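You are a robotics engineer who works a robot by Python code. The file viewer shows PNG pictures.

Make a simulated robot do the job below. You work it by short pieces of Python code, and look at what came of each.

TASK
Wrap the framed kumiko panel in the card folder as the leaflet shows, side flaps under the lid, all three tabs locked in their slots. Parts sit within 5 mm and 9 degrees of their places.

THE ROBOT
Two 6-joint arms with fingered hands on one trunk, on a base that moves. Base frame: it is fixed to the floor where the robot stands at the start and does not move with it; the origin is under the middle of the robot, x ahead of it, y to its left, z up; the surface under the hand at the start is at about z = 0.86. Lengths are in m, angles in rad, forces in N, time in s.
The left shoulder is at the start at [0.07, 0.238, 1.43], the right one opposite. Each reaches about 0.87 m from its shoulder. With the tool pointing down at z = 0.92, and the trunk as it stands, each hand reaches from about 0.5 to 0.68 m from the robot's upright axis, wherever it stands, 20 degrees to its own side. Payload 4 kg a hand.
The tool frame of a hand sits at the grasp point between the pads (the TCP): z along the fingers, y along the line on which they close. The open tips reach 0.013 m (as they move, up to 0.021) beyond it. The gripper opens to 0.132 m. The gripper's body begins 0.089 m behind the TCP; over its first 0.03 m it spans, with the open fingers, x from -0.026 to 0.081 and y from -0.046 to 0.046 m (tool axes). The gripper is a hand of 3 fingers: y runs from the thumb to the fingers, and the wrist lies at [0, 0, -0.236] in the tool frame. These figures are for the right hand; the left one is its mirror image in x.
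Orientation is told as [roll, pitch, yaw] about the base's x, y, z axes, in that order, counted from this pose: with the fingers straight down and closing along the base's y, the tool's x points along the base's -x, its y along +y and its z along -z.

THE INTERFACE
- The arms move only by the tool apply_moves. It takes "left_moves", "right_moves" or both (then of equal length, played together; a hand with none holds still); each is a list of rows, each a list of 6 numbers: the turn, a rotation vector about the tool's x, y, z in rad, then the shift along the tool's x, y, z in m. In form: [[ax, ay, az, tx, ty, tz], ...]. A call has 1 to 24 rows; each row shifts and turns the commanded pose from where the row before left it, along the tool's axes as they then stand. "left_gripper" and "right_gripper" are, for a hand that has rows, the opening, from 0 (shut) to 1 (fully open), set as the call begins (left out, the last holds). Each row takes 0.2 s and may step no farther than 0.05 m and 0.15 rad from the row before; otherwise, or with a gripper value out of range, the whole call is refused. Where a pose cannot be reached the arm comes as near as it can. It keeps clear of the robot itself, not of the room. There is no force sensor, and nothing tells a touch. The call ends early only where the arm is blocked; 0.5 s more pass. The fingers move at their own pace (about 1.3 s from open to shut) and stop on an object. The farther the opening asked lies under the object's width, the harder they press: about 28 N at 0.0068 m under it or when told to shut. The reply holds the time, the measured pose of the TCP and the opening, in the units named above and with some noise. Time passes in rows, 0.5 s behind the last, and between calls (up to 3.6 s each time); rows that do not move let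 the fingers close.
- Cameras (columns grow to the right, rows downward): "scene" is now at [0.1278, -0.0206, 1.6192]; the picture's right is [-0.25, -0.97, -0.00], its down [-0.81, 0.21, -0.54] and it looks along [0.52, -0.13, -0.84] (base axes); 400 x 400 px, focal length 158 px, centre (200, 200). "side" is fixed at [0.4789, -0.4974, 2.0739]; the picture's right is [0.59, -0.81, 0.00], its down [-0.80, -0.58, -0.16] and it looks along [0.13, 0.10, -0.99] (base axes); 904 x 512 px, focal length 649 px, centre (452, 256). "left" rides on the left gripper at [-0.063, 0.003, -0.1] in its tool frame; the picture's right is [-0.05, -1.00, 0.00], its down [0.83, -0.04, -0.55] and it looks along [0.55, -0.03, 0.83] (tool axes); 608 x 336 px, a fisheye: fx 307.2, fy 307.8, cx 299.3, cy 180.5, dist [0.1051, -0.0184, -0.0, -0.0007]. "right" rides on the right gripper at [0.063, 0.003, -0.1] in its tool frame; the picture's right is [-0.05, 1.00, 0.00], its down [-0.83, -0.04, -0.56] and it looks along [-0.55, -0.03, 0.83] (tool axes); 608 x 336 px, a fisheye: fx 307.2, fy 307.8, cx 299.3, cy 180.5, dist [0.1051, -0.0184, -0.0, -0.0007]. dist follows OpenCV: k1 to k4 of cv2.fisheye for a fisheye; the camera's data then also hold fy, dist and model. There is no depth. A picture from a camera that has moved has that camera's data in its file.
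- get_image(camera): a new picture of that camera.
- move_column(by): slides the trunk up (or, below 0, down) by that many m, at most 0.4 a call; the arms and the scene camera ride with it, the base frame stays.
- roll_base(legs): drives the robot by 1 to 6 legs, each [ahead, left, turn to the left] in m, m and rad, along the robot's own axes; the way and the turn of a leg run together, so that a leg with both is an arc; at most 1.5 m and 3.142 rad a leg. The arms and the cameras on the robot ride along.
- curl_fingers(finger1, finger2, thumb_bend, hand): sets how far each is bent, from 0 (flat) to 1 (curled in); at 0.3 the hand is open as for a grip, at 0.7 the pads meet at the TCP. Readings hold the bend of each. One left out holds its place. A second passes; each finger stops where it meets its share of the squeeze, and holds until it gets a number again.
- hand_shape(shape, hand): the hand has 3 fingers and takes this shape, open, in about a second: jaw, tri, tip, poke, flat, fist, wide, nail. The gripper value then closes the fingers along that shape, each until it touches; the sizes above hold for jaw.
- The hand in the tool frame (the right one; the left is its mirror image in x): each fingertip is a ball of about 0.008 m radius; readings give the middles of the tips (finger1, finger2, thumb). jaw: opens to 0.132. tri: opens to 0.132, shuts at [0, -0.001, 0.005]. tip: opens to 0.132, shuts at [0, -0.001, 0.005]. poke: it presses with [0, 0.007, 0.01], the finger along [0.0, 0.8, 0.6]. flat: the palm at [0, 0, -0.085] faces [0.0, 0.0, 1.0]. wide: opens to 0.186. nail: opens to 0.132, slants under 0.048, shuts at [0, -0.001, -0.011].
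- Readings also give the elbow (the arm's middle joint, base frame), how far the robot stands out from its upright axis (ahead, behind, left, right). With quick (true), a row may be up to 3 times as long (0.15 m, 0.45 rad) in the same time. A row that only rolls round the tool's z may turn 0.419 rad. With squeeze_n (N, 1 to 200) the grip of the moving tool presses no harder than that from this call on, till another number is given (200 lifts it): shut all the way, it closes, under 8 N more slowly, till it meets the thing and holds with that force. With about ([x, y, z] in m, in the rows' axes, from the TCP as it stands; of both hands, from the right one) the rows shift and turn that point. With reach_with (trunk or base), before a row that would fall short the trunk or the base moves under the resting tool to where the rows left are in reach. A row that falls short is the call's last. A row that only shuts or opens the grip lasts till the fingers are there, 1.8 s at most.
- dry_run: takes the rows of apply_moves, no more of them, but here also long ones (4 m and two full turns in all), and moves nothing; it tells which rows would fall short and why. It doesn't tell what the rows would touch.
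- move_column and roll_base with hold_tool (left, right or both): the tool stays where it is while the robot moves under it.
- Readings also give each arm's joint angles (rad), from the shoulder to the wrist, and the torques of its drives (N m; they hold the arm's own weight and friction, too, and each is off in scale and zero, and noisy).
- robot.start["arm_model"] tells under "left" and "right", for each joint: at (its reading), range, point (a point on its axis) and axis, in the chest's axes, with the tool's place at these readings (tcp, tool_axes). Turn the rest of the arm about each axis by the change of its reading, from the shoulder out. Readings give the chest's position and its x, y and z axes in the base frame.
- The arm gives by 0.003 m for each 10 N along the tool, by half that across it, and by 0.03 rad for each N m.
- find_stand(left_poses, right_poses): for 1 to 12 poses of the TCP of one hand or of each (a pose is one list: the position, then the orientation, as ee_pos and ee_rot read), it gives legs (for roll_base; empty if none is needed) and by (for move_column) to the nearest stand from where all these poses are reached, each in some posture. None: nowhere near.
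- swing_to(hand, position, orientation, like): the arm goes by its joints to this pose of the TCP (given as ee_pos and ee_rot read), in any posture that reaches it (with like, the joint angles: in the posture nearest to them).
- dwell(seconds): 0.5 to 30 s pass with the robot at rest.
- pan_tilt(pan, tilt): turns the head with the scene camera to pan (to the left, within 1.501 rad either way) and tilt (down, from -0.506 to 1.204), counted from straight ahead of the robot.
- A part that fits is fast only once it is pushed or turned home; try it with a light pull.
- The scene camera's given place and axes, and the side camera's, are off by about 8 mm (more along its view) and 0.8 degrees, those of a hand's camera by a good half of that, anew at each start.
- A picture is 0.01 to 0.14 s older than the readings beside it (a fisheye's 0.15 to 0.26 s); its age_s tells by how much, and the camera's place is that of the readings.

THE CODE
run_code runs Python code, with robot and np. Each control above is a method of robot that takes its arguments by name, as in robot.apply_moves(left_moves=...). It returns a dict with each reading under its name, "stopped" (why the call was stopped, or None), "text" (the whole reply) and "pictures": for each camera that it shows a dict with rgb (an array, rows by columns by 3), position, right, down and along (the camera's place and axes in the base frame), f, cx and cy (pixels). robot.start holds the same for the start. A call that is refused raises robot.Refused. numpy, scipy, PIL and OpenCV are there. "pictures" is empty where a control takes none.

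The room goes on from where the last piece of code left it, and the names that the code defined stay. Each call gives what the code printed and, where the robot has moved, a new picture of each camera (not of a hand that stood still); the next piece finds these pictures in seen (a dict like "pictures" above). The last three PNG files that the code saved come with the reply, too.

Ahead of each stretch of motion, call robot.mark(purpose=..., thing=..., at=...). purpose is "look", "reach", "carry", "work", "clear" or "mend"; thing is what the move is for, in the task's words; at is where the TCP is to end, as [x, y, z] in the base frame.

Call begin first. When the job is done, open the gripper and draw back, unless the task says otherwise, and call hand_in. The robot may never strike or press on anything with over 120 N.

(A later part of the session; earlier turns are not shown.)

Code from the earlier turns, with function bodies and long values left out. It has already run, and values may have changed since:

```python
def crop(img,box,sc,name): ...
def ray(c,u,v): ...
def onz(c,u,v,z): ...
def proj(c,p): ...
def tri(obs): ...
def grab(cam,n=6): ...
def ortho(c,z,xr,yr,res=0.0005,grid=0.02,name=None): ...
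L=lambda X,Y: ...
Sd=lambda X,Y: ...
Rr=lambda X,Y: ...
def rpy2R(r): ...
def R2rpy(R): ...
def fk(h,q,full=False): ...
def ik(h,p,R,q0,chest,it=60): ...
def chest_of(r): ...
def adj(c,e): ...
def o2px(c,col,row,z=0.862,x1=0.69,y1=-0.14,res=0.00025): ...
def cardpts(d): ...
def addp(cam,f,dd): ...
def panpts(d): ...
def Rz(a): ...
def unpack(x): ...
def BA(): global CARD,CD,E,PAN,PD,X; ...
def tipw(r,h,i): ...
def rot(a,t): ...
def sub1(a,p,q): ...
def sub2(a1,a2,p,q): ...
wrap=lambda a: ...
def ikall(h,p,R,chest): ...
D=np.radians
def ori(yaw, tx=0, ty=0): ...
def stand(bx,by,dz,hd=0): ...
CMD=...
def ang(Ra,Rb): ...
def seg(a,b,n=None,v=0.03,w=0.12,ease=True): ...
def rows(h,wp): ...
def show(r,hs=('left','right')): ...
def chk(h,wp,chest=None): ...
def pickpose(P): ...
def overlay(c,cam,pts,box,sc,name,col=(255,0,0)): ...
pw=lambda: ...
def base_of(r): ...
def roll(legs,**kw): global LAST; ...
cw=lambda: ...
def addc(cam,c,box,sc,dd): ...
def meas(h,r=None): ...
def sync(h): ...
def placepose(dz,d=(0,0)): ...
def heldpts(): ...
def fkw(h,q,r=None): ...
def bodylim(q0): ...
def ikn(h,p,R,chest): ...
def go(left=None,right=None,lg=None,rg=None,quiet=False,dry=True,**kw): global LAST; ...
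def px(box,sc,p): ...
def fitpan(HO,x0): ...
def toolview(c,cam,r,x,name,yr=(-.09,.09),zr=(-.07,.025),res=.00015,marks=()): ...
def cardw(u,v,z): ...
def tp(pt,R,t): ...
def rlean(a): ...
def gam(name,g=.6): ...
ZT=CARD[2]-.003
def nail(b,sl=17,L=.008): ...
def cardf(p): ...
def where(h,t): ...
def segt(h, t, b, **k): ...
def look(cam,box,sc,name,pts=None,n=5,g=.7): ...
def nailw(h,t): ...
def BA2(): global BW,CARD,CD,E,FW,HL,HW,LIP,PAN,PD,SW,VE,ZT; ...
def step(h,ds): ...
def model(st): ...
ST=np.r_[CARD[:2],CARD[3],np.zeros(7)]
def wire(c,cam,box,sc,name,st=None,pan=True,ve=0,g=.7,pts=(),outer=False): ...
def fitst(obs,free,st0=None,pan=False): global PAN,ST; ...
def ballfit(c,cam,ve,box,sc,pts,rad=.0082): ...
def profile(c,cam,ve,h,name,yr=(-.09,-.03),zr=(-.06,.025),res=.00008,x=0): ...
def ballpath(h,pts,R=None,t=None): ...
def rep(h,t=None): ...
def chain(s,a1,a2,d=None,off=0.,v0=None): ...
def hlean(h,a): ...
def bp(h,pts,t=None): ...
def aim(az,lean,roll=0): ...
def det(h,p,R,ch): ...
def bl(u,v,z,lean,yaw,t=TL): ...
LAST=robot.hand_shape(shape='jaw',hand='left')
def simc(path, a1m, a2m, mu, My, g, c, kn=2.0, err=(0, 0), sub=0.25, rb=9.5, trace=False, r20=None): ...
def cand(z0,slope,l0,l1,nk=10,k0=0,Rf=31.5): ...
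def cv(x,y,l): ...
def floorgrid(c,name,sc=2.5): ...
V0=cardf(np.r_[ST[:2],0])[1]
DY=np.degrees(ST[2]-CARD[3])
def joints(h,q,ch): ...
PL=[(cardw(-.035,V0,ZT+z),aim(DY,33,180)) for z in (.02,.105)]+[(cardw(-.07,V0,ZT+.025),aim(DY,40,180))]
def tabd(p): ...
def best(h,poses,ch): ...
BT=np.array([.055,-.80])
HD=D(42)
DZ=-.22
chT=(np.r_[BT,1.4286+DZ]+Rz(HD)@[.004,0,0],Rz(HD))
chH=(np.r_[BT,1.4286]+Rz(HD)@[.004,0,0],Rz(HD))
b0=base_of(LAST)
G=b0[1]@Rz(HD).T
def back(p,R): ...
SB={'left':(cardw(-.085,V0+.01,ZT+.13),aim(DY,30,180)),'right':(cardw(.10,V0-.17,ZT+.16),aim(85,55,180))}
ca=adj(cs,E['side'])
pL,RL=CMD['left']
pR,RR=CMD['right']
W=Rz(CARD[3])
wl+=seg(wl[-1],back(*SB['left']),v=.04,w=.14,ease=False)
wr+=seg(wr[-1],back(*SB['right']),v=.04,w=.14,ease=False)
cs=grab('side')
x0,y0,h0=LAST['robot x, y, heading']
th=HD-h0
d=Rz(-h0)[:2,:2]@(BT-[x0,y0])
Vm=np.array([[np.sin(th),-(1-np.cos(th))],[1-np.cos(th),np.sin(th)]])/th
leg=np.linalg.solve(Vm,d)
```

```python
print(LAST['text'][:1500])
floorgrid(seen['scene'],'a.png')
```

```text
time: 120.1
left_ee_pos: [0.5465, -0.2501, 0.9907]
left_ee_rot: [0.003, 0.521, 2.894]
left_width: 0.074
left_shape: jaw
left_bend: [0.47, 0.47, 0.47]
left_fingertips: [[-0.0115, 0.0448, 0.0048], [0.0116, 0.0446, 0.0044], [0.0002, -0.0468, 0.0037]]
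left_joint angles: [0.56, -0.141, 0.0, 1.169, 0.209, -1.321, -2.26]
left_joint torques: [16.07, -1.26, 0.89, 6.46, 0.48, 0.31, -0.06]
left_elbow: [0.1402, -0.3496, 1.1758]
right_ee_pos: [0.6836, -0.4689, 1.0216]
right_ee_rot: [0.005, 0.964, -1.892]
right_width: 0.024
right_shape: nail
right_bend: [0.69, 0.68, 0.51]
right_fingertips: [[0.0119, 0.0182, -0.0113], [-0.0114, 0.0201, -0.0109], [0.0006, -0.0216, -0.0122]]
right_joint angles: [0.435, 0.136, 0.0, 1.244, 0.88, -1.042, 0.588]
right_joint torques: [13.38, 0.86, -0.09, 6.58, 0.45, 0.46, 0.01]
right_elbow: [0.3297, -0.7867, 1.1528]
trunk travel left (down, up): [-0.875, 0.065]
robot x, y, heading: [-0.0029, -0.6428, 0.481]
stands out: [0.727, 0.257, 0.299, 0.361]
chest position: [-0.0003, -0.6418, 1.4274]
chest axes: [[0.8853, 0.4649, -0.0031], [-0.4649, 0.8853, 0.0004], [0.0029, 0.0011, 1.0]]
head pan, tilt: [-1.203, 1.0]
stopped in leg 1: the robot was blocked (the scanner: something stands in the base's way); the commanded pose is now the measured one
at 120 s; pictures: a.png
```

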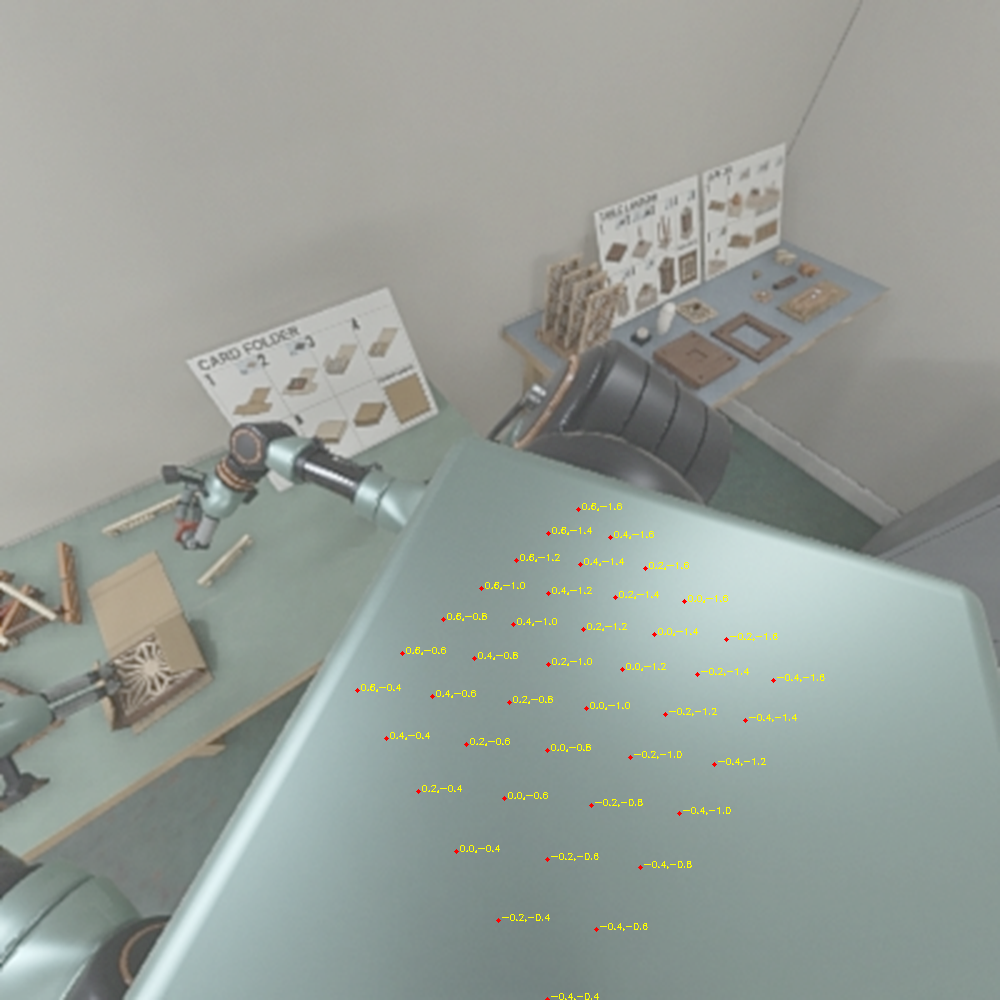

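```python
cp,cR=chest_of(LAST)
for dz in (-.15,-.2,-.25,-.3):
    ch=(cp+[0,0,dz],cR);print('dz',dz)
    for ln in (20,26,33):
        print('  left lean',ln,[(az,tuple(round(float(best('left',[(cardw(-.035,V0,ZT+z),aim(DY+az,ln,180))],ch)[0]),2) for z in (.02,.1))) for az in (0,-8,-16)])
    for az,ln in ((60,60),(75,62),(90,62),(90,45),(105,50),(120,45)):
        print('  right',az,ln,[tuple(round(float(x),2) for x in best('right',[(cardw(u,-.045,ZT+z),aim(az,ln,180))],ch)) for u,z in ((.13,.04),(.08,.11),(.02,.045),(-.04,.045))])
```

```text
dz -0.15
  left lean 20 [(0, (-0.05, -0.05)), (-8, (-0.02, -0.02)), (-16, (0.01, 0.02))]
  left lean 26 [(0, (-0.08, -0.08)), (-8, (-0.04, -0.04)), (-16, (0.01, 0.01))]
  left lean 33 [(0, (-0.1, -0.11)), (-8, (-0.05, -0.05)), (-16, (0.01, 0.01))]
  right 60 60 [(0.16, 0.1), (0.02, 0.13), (-0.11, 0.11), (-0.25, 0.11)]
  right 75 62 [(0.17, 0.1), (0.18, 0.12), (0.03, 0.1), (-0.09, 0.1)]
  right 90 62 [(-1.0, 0.0), (0.31, 0.14), (0.17, 0.1), (0.03, 0.1)]
  right 90 45 [(-1.0, 0.0), (0.27, 0.17), (0.13, 0.13), (-0.04, 0.13)]
  right 105 50 [(-1.0, 0.0), (-1.0, 0.0), (0.25, 0.14), (0.1, 0.13)]
  right 120 45 [(-1.0, 0.0), (-1.0, 0.0), (-1.0, 0.0), (0.17, 0.15)]
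dz -0.2
  left lean 20 [(0, (-0.05, -0.04)), (-8, (-0.02, -0.0)), (-16, (0.01, 0.03))]
  left lean 26 [(0, (-0.08, -0.07)), (-8, (-0.04, -0.02)), (-16, (0.01, 0.03))]
  left lean 33 [(0, (-0.11, -0.1)), (-8, (-0.05, -0.04)), (-16, (0.01, 0.03))]
  right 60 60 [(0.15, 0.09), (0.03, 0.1), (-0.14, 0.09), (-0.31, 0.11)]
  right 75 62 [(0.28, 0.1), (0.18, 0.08), (0.03, 0.07), (-0.12, 0.09)]
  right 90 62 [(-1.0, 0.0), (0.31, 0.1), (0.17, 0.08), (0.02, 0.07)]
  right 90 45 [(-1.0, 0.0), (0.27, 0.13), (0.13, 0.09), (-0.04, 0.11)]
  right 105 50 [(-1.0, 0.0), (0.12, 0.19), (0.25, 0.11), (0.1, 0.09)]
  right 120 45 [(-1.0, 0.0), (-1.0, 0.0), (0.06, 0.16), (0.17, 0.11)]
dz -0.25
  left lean 20 [(0, (-0.05, -0.01)), (-8, (-0.01, 0.02)), (-16, (0.02, 0.05))]
  left lean 26 [(0, (-0.08, -0.04)), (-8, (-0.03, 0.01)), (-16, (0.02, 0.05))]
  left lean 33 [(0, (-0.11, -0.08)), (-8, (-0.05, -0.01)), (-16, (0.02, 0.05))]
  right 60 60 [(0.16, 0.05), (0.04, 0.07), (-0.17, 0.07), (-0.37, 0.1)]
  right 75 62 [(0.29, 0.05), (0.2, 0.05), (0.03, 0.05), (-0.15, 0.07)]
  right 90 62 [(0.11, 0.1), (0.32, 0.06), (0.18, 0.04), (0.02, 0.05)]
  right 90 45 [(0.03, 0.15), (0.29, 0.1), (0.14, 0.06), (-0.03, 0.08)]
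  right 105 50 [(-1.0, 0.0), (0.17, 0.15), (0.25, 0.06), (0.11, 0.06)]
  right 120 45 [(-1.0, 0.0), (-1.0, 0.0), (0.16, 0.13), (0.17, 0.07)]
dz -0.3
  left lean 20 [(0, (-0.03, -0.02)), (-8, (0.01, -0.03)), (-16, (0.04, -0.04))]
  left lean 26 [(0, (-0.06, -0.01)), (-8, (-0.01, 0.02)), (-16, (0.04, 0.01))]
  left lean 33 [(0, (-0.09, -0.04)), (-8, (-0.03, 0.02)), (-16, (0.03, 0.07))]
  right 60 60 [(0.17, 0.02), (0.06, 0.04), (-0.17, 0.05), (-0.42, 0.09)]
  right 75 62 [(0.3, 0.01), (0.22, 0.01), (0.04, 0.03), (-0.17, 0.05)]
  right 90 62 [(0.19, 0.06), (0.34, 0.03), (0.19, 0.01), (0.03, 0.03)]
  right 90 45 [(0.11, 0.11), (0.29, 0.07), (0.15, 0.02), (-0.02, 0.05)]
  right 105 50 [(-1.0, 0.0), (0.19, 0.12), (0.26, 0.03), (0.12, 0.02)]
  right 120 45 [(-1.0, 0.0), (-1.0, 0.0), (0.2, 0.09), (0.12, 0.04)]
at 120 s; pictures: none, as the robot has not moved
```

```python
res=[]
for hd in (18,20,22,24,26):
  for dx in (0,-.04,-.08):
   for dy in (0,.03):
    for dz in (-.2,-.25,-.3):
      c=np.array([-.003+dx,-.643+dy]);ch=(np.r_[c,1.4276+dz]+Rz(D(hd))@[.003,0,0],Rz(D(hd)))
      ml,el=best('left',[(cardw(-.035,V0,ZT+.02),aim(DY-3,28,180)),(cardw(-.037,0,ZT+.02),aim(-3,28,180)),(cardw(-.037,V0,ZT+.1),aim(-3,28,180))],ch)
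      m=[];E_=9
      for u,z,azs in ((.13,.04,(65,75,85)),(.08,.11,(75,85,95)),(.01,.045,(90,100))):
          o=max([best('right',[(cardw(u,-.045,ZT+z),aim(az,62,180))],ch)+(az,) for az in azs]);m.append((round(float(o[0]),2),o[2]));E_=min(E_,o[1])
      if E_>.025: res.append((round(min(float(ml),*[a for a,b in m]),3),round(float(ml),2),m,hd,dx,dy,dz,round(float(E_),3)))
res.sort(reverse=True)
for r_ in res[:12]: print(r_)
print()
for r_ in [r for r in res if r[4]==0 and r[5]==0][:4]: print(r_)
```

```text
(0.076, 0.08, [(0.12, 65), (0.17, 85), (0.16, 100)], 20, -0.04, 0, -0.25, 0.096)
(0.076, 0.08, [(0.09, 65), (0.13, 85), (0.1, 100)], 18, 0, 0, -0.2, 0.096)
(0.062, 0.06, [(0.18, 65), (0.21, 85), (0.21, 100)], 20, -0.04, 0, -0.3, 0.075)
(0.06, 0.06, [(0.06, 65), (0.27, 75), (0.28, 90)], 24, -0.08, 0, -0.3, 0.072)
(0.058, 0.06, [(0.21, 65), (0.25, 85), (0.24, 100)], 22, -0.04, 0, -0.3, 0.063)
(0.046, 0.05, [(0.19, 75), (0.19, 95), (0.12, 100)], 20, 0, 0, -0.25, 0.072)
(0.043, 0.04, [(0.14, 75), (0.13, 85), (0.09, 100)], 18, 0, 0, -0.25, 0.081)
(0.039, 0.04, [(0.15, 65), (0.15, 85), (0.18, 100)], 18, -0.04, 0, -0.3, 0.088)
(0.038, 0.04, [(0.18, 65), (0.22, 85), (0.22, 100)], 22, -0.04, 0, -0.25, 0.096)
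(0.031, 0.03, [(0.18, 65), (0.23, 85), (0.21, 100)], 18, -0.04, 0.03, -0.3, 0.07)
(0.031, 0.03, [(0.14, 65), (0.31, 75), (0.31, 90)], 26, -0.08, 0, -0.3, 0.064)
(0.031, 0.03, [(0.11, 65), (0.15, 85), (0.13, 100)], 20, 0, 0, -0.2, 0.096)

(0.076, 0.08, [(0.09, 65), (0.13, 85), (0.1, 100)], 18, 0, 0, -0.2, 0.096)
(0.046, 0.05, [(0.19, 75), (0.19, 95), (0.12, 100)], 20, 0, 0, -0.25, 0.072)
(0.043, 0.04, [(0.14, 75), (0.13, 85), (0.09, 100)], 18, 0, 0, -0.25, 0.081)
(0.031, 0.03, [(0.11, 65), (0.15, 85), (0.13, 100)], 20, 0, 0, -0.2, 0.096)
at 120 s; pictures: none, as the robot has not moved
```

```python
sync('left');sync('right')
robot.mark(purpose='mend',thing='stand for the lid, after the scanner stop',at=list(CMD['left'][0]))
r=roll([[0,0,float(D(18.5)-LAST['robot x, y, heading'][2])]],hold_tool='both')
if not r['stopped']:
    robot.mark(purpose='reach',thing='card folder, to hold both side walls and raise the lid',at=list(CMD['left'][0]))
    LAST=robot.move_column(by=-.22,hold_tool='both');show(LAST)
    LAST=robot.hand_shape(shape='wide',hand='left');LAST=robot.hand_shape(shape='jaw',hand='right');show(LAST)
    cl=grab('left');cr=grab('right');cs=grab('side')
    wire(cs,'side',(300,170,465,315),6,'a.png');wire(cl,'left',(0,0,608,336),2,'b.png');wire(cr,'right',(0,0,608,336),2,'c.png')
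```

```text
t 122.2 stopped None chest [-0.0003, -0.6417, 1.4274]
left [ 0.546 -0.25   0.99 ] err mm [-0.1  0.1 -0.3] rot err [ 0.     0.002 -0.001] w 0.074 bend [0.47, 0.47, 0.47] 
   tips [[-0.0115, 0.0448, 0.0048], [0.0116, 0.0446, 0.0044], [0.0002, -0.0468, 0.0037]] 
   q [0.435, 0.056, 0.0, 1.375, 0.339, -1.372, -2.15] tq [15.03, 1.03, 0.94, 6.49, 0.43, 0.32, -0.07]
right [ 0.684 -0.469  1.022] err mm [0.  0.2 0.1] rot err [-0.007  0.001 -0.002] w 0.024 bend [0.69, 0.68, 0.51] 
   tips [[0.0119, 0.0182, -0.0113], [-0.0114, 0.0201, -0.0109], [0.0006, -0.0216, -0.0122]] 
   q [0.581, -0.059, 0.0, 1.026, 0.77, -1.049, 0.464] tq [15.07, -2.1, 0.08, 6.91, 0.41, 0.31, 0.05]
[-0.0078, -0.6433, 0.327]
t 126.0 stopped None chest [-0.0006, -0.6416, 1.209]
left [ 0.547 -0.25   0.991] err mm [0.1 0.4 0.6] rot err [0. 0. 0.] w 0.074 bend [0.47, 0.47, 0.47] 
   tips [[-0.0115, 0.0448, 0.0048], [0.0116, 0.0446, 0.0044], [0.0002, -0.0468, 0.0037]] 
   q [0.731, 0.072, 0.0, 1.648, 0.367, -1.911, -1.974] tq [16.02, 1.67, 0.87, 5.22, 0.38, 0.46, -0.11]
right [ 0.684 -0.467  1.024] err mm [0.6 1.7 2.3] rot err [-0.007  0.    -0.003] w 0.024 bend [0.69, 0.68, 0.51] 
   tips [[0.0119, 0.0182, -0.0113], [-0.0114, 0.0201, -0.0109], [0.0006, -0.0216, -0.0122]] 
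   q [0.768, -0.077, 0.0, 1.429, 0.63, -1.492, 0.873] tq [15.54, -1.43, 0.0, 5.85, 0.42, 0.68, -0.07]
t 127.8 stopped None chest [-0.0009, -0.6417, 1.2091]
left [ 0.545 -0.25   0.991] err mm [-1.3  0.4  0.4] rot err [ 0.     0.    -0.001] w 0.1858 bend [0.02, 0.02, 0.0] 
   tips [[-0.0122, 0.1025, -0.0126], [0.0119, 0.1025, -0.0134], [-0.0005, -0.1015, -0.0156]] 
   q [0.73, 0.072, 0.0, 1.648, 0.367, -1.909, -1.976] tq [16.53, 1.44, 0.96, 5.16, 0.38, 0.37, -0.05]
right [ 0.684 -0.469  1.023] err mm [ 0.6 -0.5  1.5] rot err [-0.007  0.001 -0.002] w 0.1304 bend [0.32, 0.33, 0.32] 
   tips [[0.0122, 0.0699, 0.006], [-0.0117, 0.0706, 0.0063], [0.0001, -0.0729, 0.0051]] 
   q [0.768, -0.075, 0.0, 1.428, 0.632, -1.492, 0.871] tq [16.2, -2.0, -0.13, 5.96, 0.35, 0.61, -0.02]
at 128 s; pictures: scene, right, left, side, a.png, b.png, c.png
```

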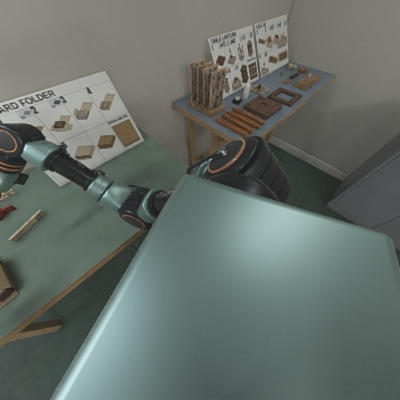

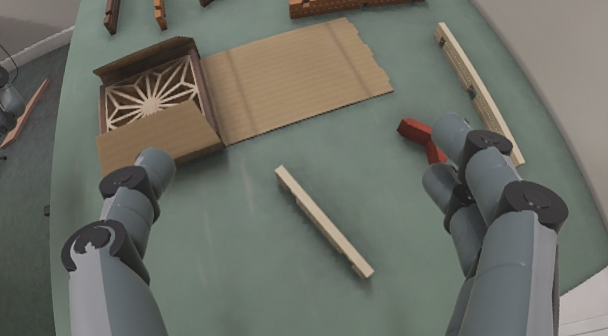

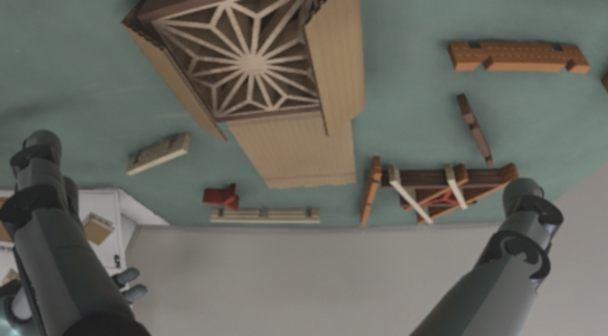

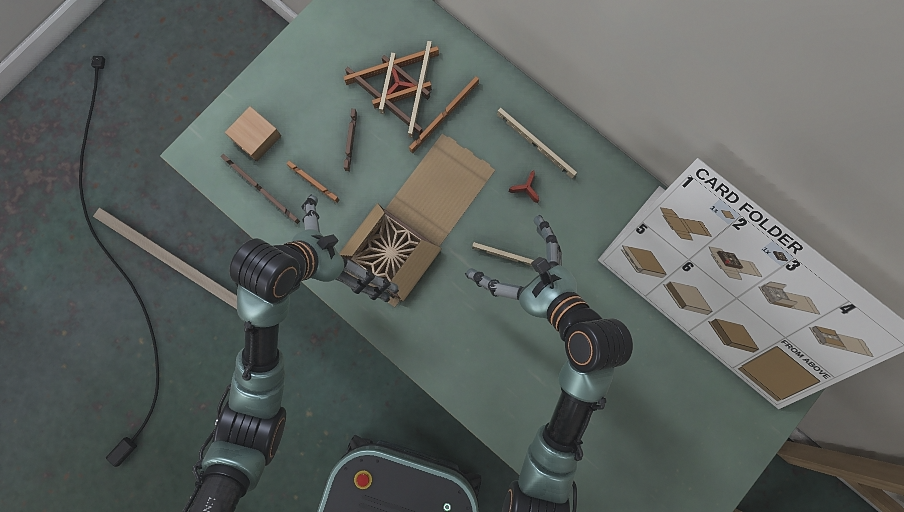

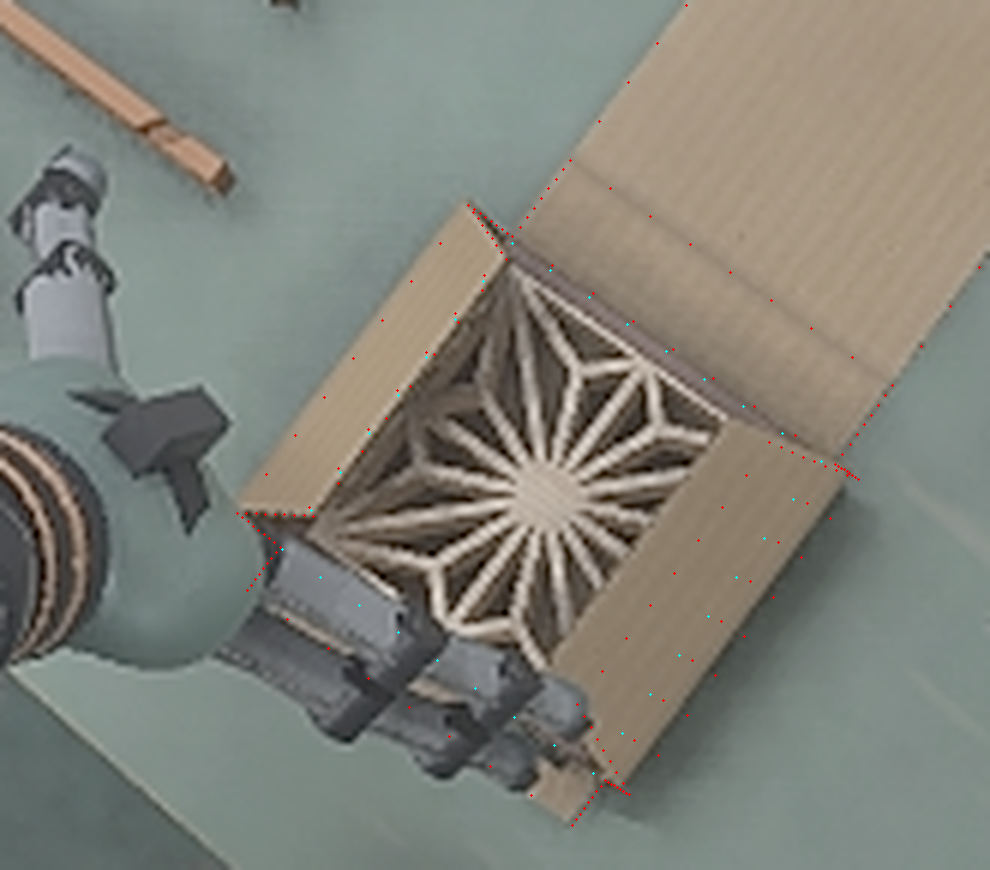

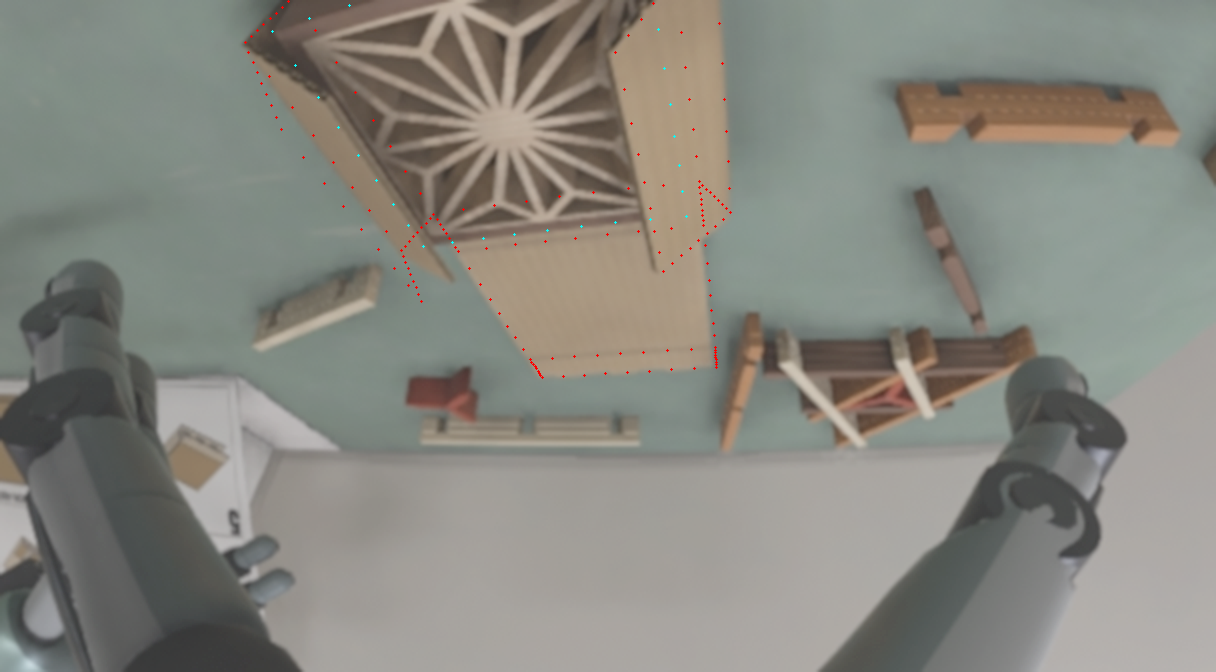

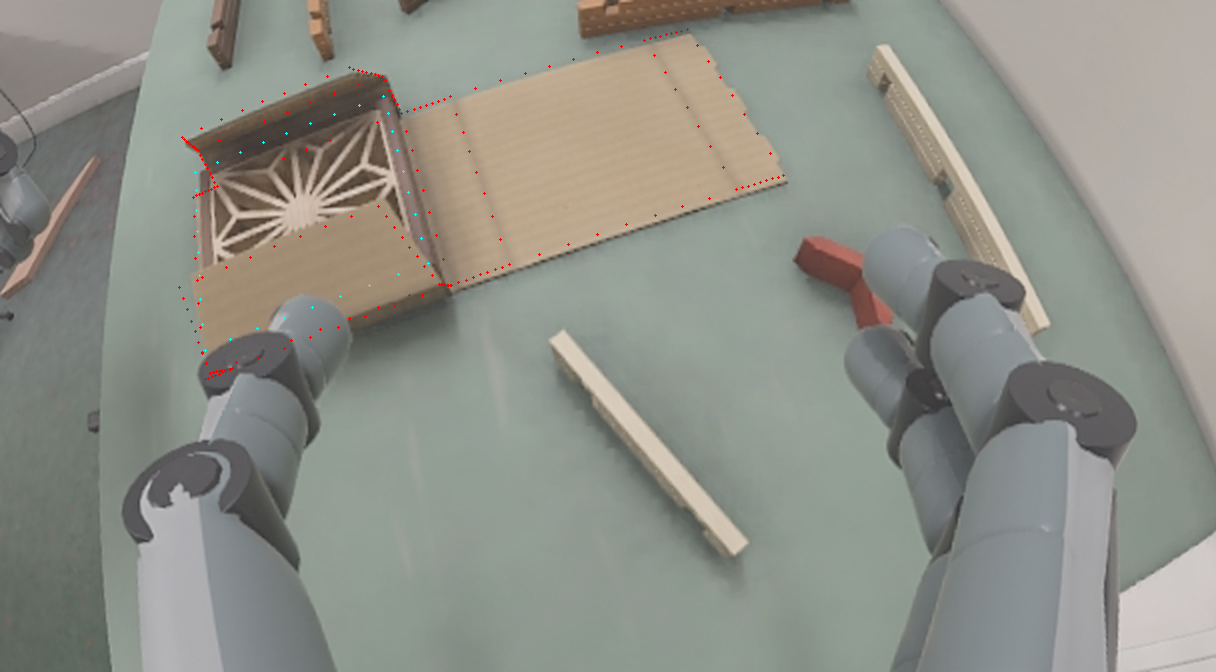

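```python
fitst([('right',cr,(0,0),2,{'RF_o':(383,201),'RN_o':(193,274),'RmF_o':(441,288),'LN':(187,141),'LF':(351,75),'LmF':(386,78),'cL':(455,101),'cR':(509,272),'eL':(689,35),'eR':(785,180)}),
       ('side',cs,(300,170),6,{'RF_o':(730,421),'RmF_o':(848,475),'LmF_o':(467,199),'LF_o':(506,259),'LN_o':(313,512),'lipR':(571,827),'cL':(567,158),'cR':(888,382)})],[0,1,2,3,4,5,6])
V0=cardf(np.r_[ST[:2],0])[1];U0=cardf(np.r_[ST[:2],0])[0];DY=np.degrees(ST[2]-CARD[3]);print(U0,V0,DY)
RT1=aim(DY,29,180);T1=(cardw(U0-.039,V0-.001,ZT+.0195),RT1)
w1=(cardw(U0-.043,V0+.001,ZT+.085),RT1)
wl=seg(CMD['left'],w1,n=4,ease=False)+seg(w1,T1,n=5)
SR=(cardw(.105,-.095,ZT+.065),aim(88,62,180))
wr=seg(CMD['right'],SR,n=9)
chk('left',wl);chk('right',wr)
for u in (.09,.10,.11,.12): print(u,[round(float(best('right',[(cardw(u,-.052,ZT+.048),aim(az,62,180))],chest_of(LAST))[0]),2) for az in (80,85,90)])
print(robot.dry_run(left_moves=rows('left',wl),right_moves=rows('right',wr))['text'])
```

```text
card [ 0.58  -0.287  0.001] angles [67.6 78.2 62.6 67.1  0.   0.   0. ] panel [ 0.579 -0.29   0.006] offset mm [-1.471 -3.419] deg 0.28 
res px [-0.4 -0.5  0.3  0.2 -0.6 -0.2 -0.8  0.8  1.  -0.3 -0.2  1.  -0.8 -0.2  0.9 -1.6  0.4 -0.   0.1  0.7  0.1  0.1  1.3  0.6 -0.6  0.2 -0.2 -0.5 -0.5 -0.  -0.5
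 -0.6  0.5  0.   0.4  0.6]
0.0037605105430548328 0.011412662263239467 -1.110756098501521
left 9 margins [0.12, 0.13, 0.15, 0.12, 0.12, 0.11, 0.1, 0.09, 0.09]
right 9 margins [0.25, 0.25, 0.25, 0.25, 0.25, 0.25, 0.26, 0.26, 0.27]
0.09 [0.13, 0.18, 0.03]
0.1 [0.16, 0.11, -1.0]
0.11 [0.16, -0.02, -1.0]
0.12 [0.08, -1.0, -1.0]
every row is in reach
left fingertips at the last pose, as now bent (base frame): [[0.524, -0.392, 0.885], [0.545, -0.391, 0.896], [0.533, -0.187, 0.893]]
right fingertips at the last pose, as now bent (base frame): [[0.755, -0.382, 0.933], [0.754, -0.393, 0.912], [0.611, -0.386, 0.923]]
at 128 s; pictures: scene, side
```

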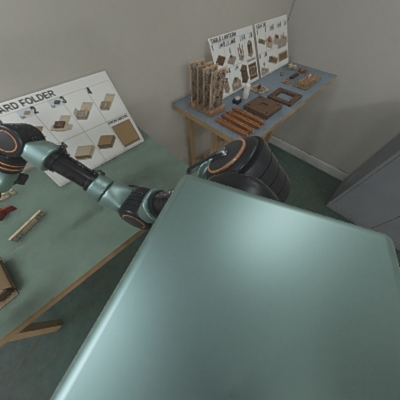

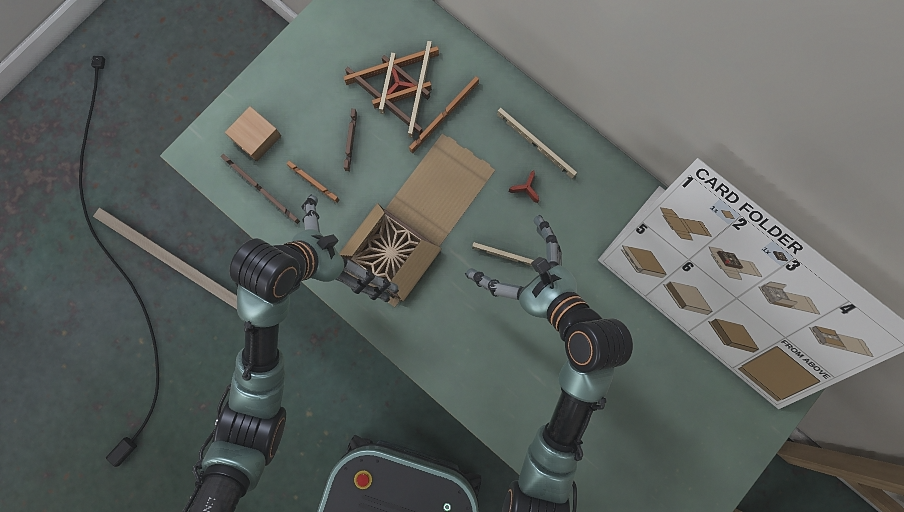

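```python
DY=-.85;ST[2]=CARD[3]+D(DY)
RT1=aim(DY,29,180);T1=(cardw(U0-.039,V0-.001,ZT+.0195),RT1);w1=(cardw(U0-.043,V0+.001,ZT+.085),RT1)
wl=seg(CMD['left'],w1,n=4,ease=False)+seg(w1,T1,n=5)
SR=(cardw(.10,-.092,ZT+.06),aim(84,62,180));wr=seg(CMD['right'],SR,n=9)
robot.mark(purpose='reach',thing='both side walls of the card folder',at=list(T1[0]))
r=go(left=wl,right=wr,rg=0);print([cardf(tipw(LAST,'left',i)) for i in range(3)],[cardf(tipw(LAST,'right',i)) for i in range(3)])
cl=grab('left');cr=grab('right');cs=grab('side')
wire(cs,'side',(300,170,465,315),6,'a.png');wire(cl,'left',(0,0,608,336),2,'b.png');wire(cr,'right',(0,0,608,336),2,'c.png')
```

```text
t 130.1 stopped None chest [-0.0009, -0.6419, 1.2091]
left [ 0.542 -0.289  0.88 ] err mm [ 0.4 -0.4  0.4] rot err [-0.004  0.001 -0.004] w 0.1858 bend [0.01, 0.02, 0.0] 
   tips [[-0.0122, 0.1025, -0.0126], [0.0119, 0.1025, -0.0134], [-0.0005, -0.1015, -0.0156]] 
   q [0.468, -0.129, 0.0, 1.691, 0.026, -1.674, -1.854] tq [14.09, -1.2, 0.89, 6.2, 0.34, 0.32, -0.05]
right [ 0.679 -0.388  0.92 ] err mm [ 0.3  0.7 -0. ] rot err [-0.008 -0.    -0.005] w 0.0769 bend [0.48, 0.5, 0.45] 
   tips [[0.0119, 0.0449, 0.0046], [-0.0112, 0.0407, 0.0043], [0.0004, -0.0504, 0.0047]] 
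   q [0.843, -0.129, 0.0, 0.866, 0.883, -1.213, 0.379] tq [16.75, -3.03, 0.04, 6.63, 0.49, 0.24, 0.03]
[array([-0.054, -0.092,  0.025]), array([-0.033, -0.092,  0.038]), array([-0.041,  0.112,  0.033])] [array([ 0.146, -0.087,  0.068]), array([ 0.141, -0.097,  0.048]), array([ 0.051, -0.082,  0.058])]
at 132 s; pictures: scene, right, left, side, a.png, b.png, c.png
```

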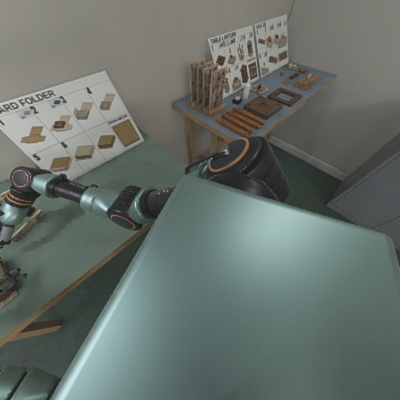

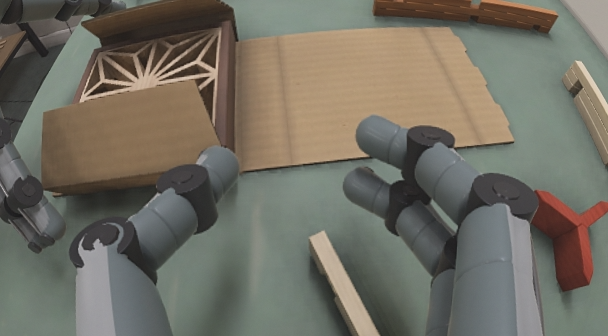

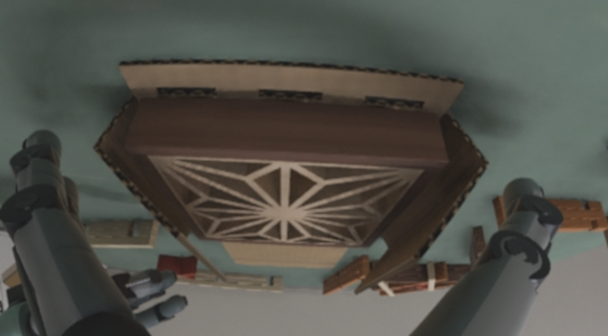

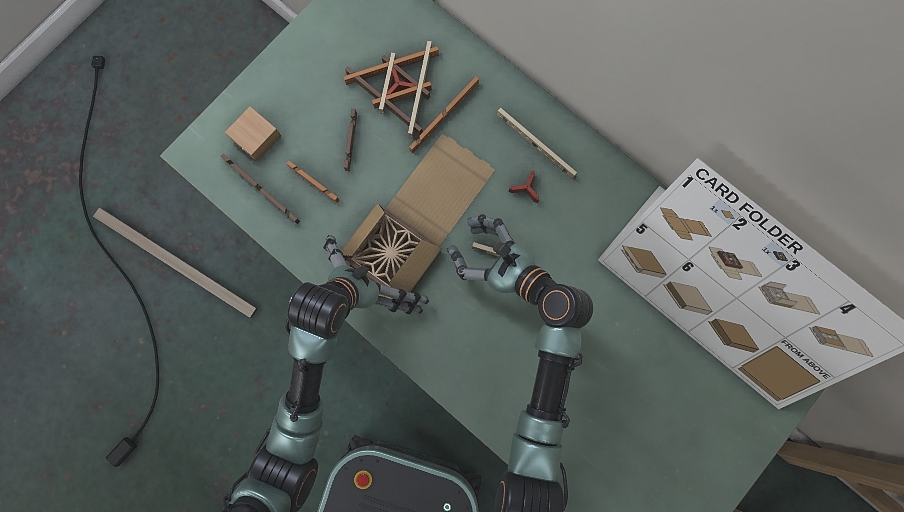

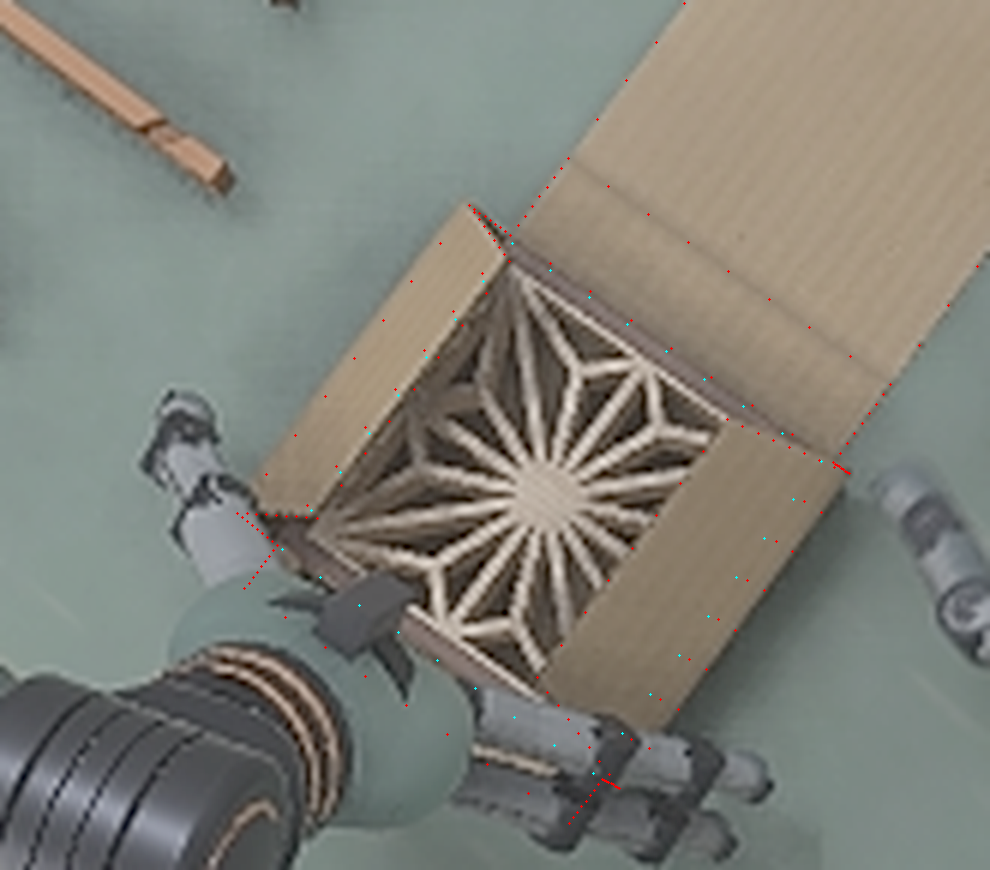

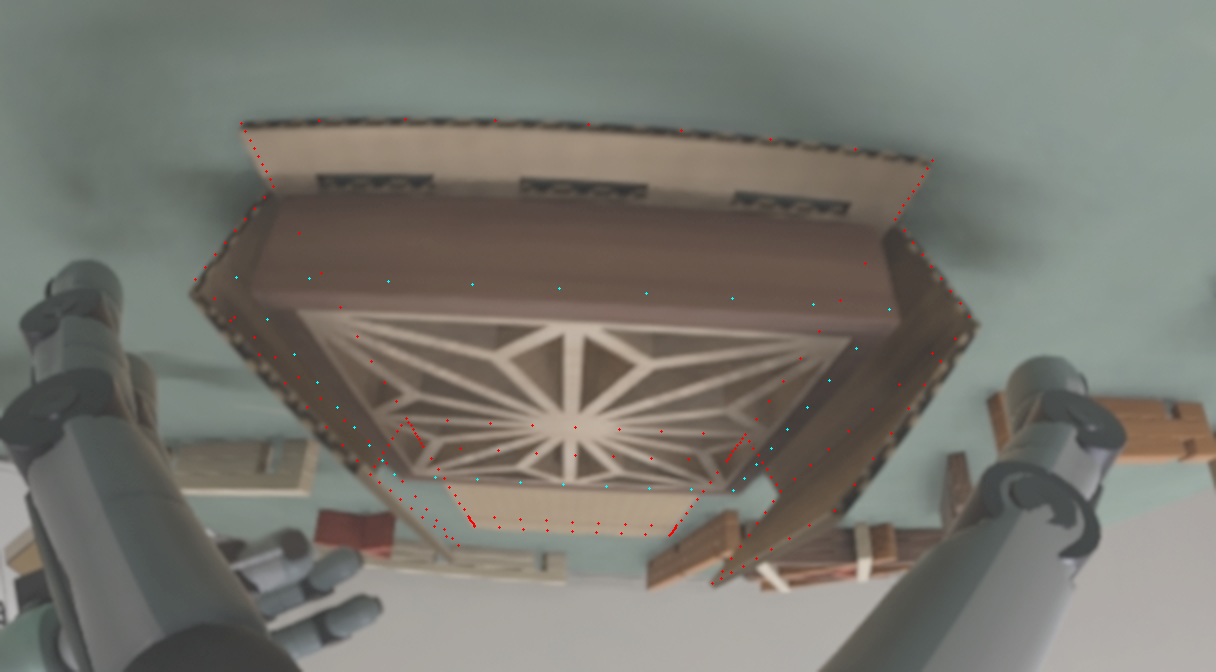

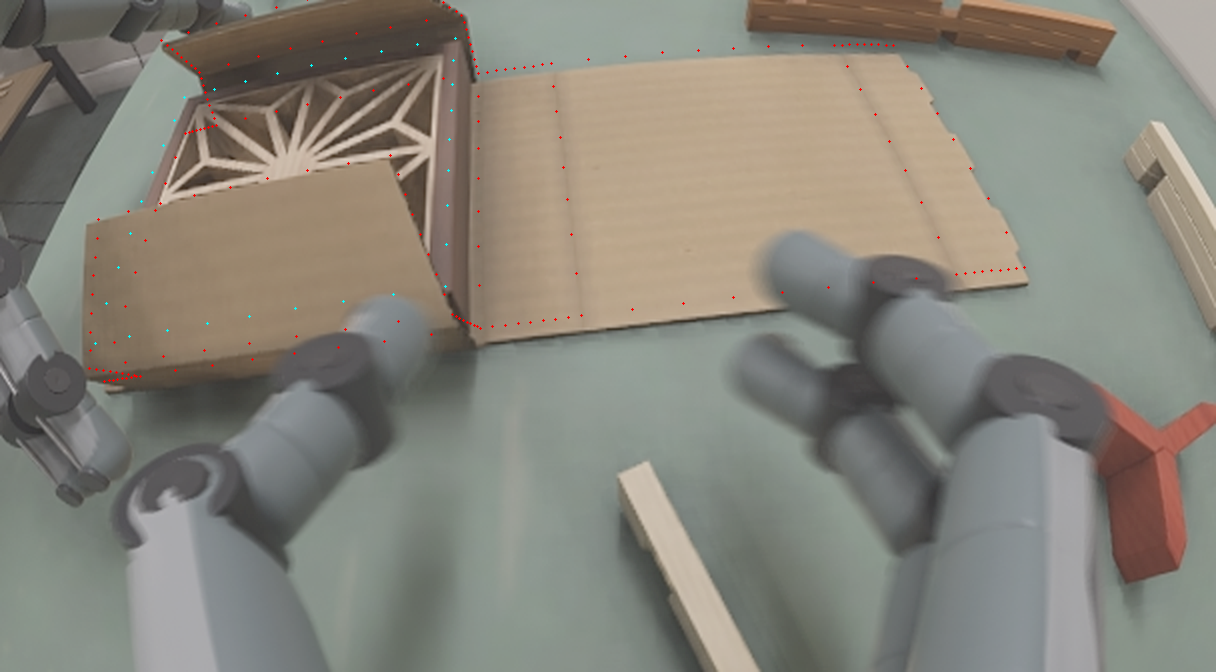

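```python
robot.mark(purpose='work',thing='both side walls of the card folder',at=list(T1[0]))
r=go(left=[CMD['left']]*3,lg=.55,squeeze_n=24);show(r,['right']);print([cardf(tipw(LAST,'left',i)) for i in range(3)],[cardf(tipw(LAST,'right',i)) for i in range(3)])
cl=grab('left');cr=grab('right');cs=grab('side')
ST[3:7]=D(95),D(76),D(96),D(67)
wire(cs,'side',(300,170,465,315),6,'a.png');wire(cl,'left',(0,0,608,336),2,'b.png');wire(cr,'right',(0,0,608,336),2,'c.png')
```

```text
t 133.3 stopped None chest [-0.003, -0.6429, 1.2083]
left [ 0.541 -0.29   0.881] err mm [-0.1 -1.   1.9] rot err [-0.002 -0.001 -0.003] w 0.1278 bend [0.34, 0.35, 0.31] 
   tips [[-0.0119, 0.0667, 0.007], [0.0116, 0.0653, 0.0076], [0.0001, -0.0738, 0.0041]] 
   q [0.466, -0.129, 0.0, 1.695, 0.028, -1.674, -1.855] tq [13.47, -0.61, 0.92, 4.96, -0.05, 0.21, -0.04]
t 133.3 stopped None chest [-0.003, -0.6429, 1.2083]
right [ 0.678 -0.389  0.921] err mm [-0.5 -0.2  0.6] rot err [-0.008  0.    -0.004] w 0.0001 bend [0.73, 0.73, 0.7] 
   tips [[0.0122, 0.0013, 0.0037], [-0.0121, 0.0021, 0.0029], [0.0002, -0.0006, 0.0019]] 
   q [0.843, -0.129, 0.0, 0.864, 0.881, -1.213, 0.379] tq [17.94, -2.47, -0.04, 6.16, 0.67, 0.39, -0.05]
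[array([-0.044, -0.057,  0.01 ]), array([-0.023, -0.056,  0.02 ]), array([-0.032,  0.083,  0.018])] [array([ 0.102, -0.083,  0.07 ]), array([ 0.101, -0.096,  0.049]), array([ 0.099, -0.09 ,  0.06 ])]
at 134 s; pictures: scene, right, left, side, a.png, b.png, c.png
```

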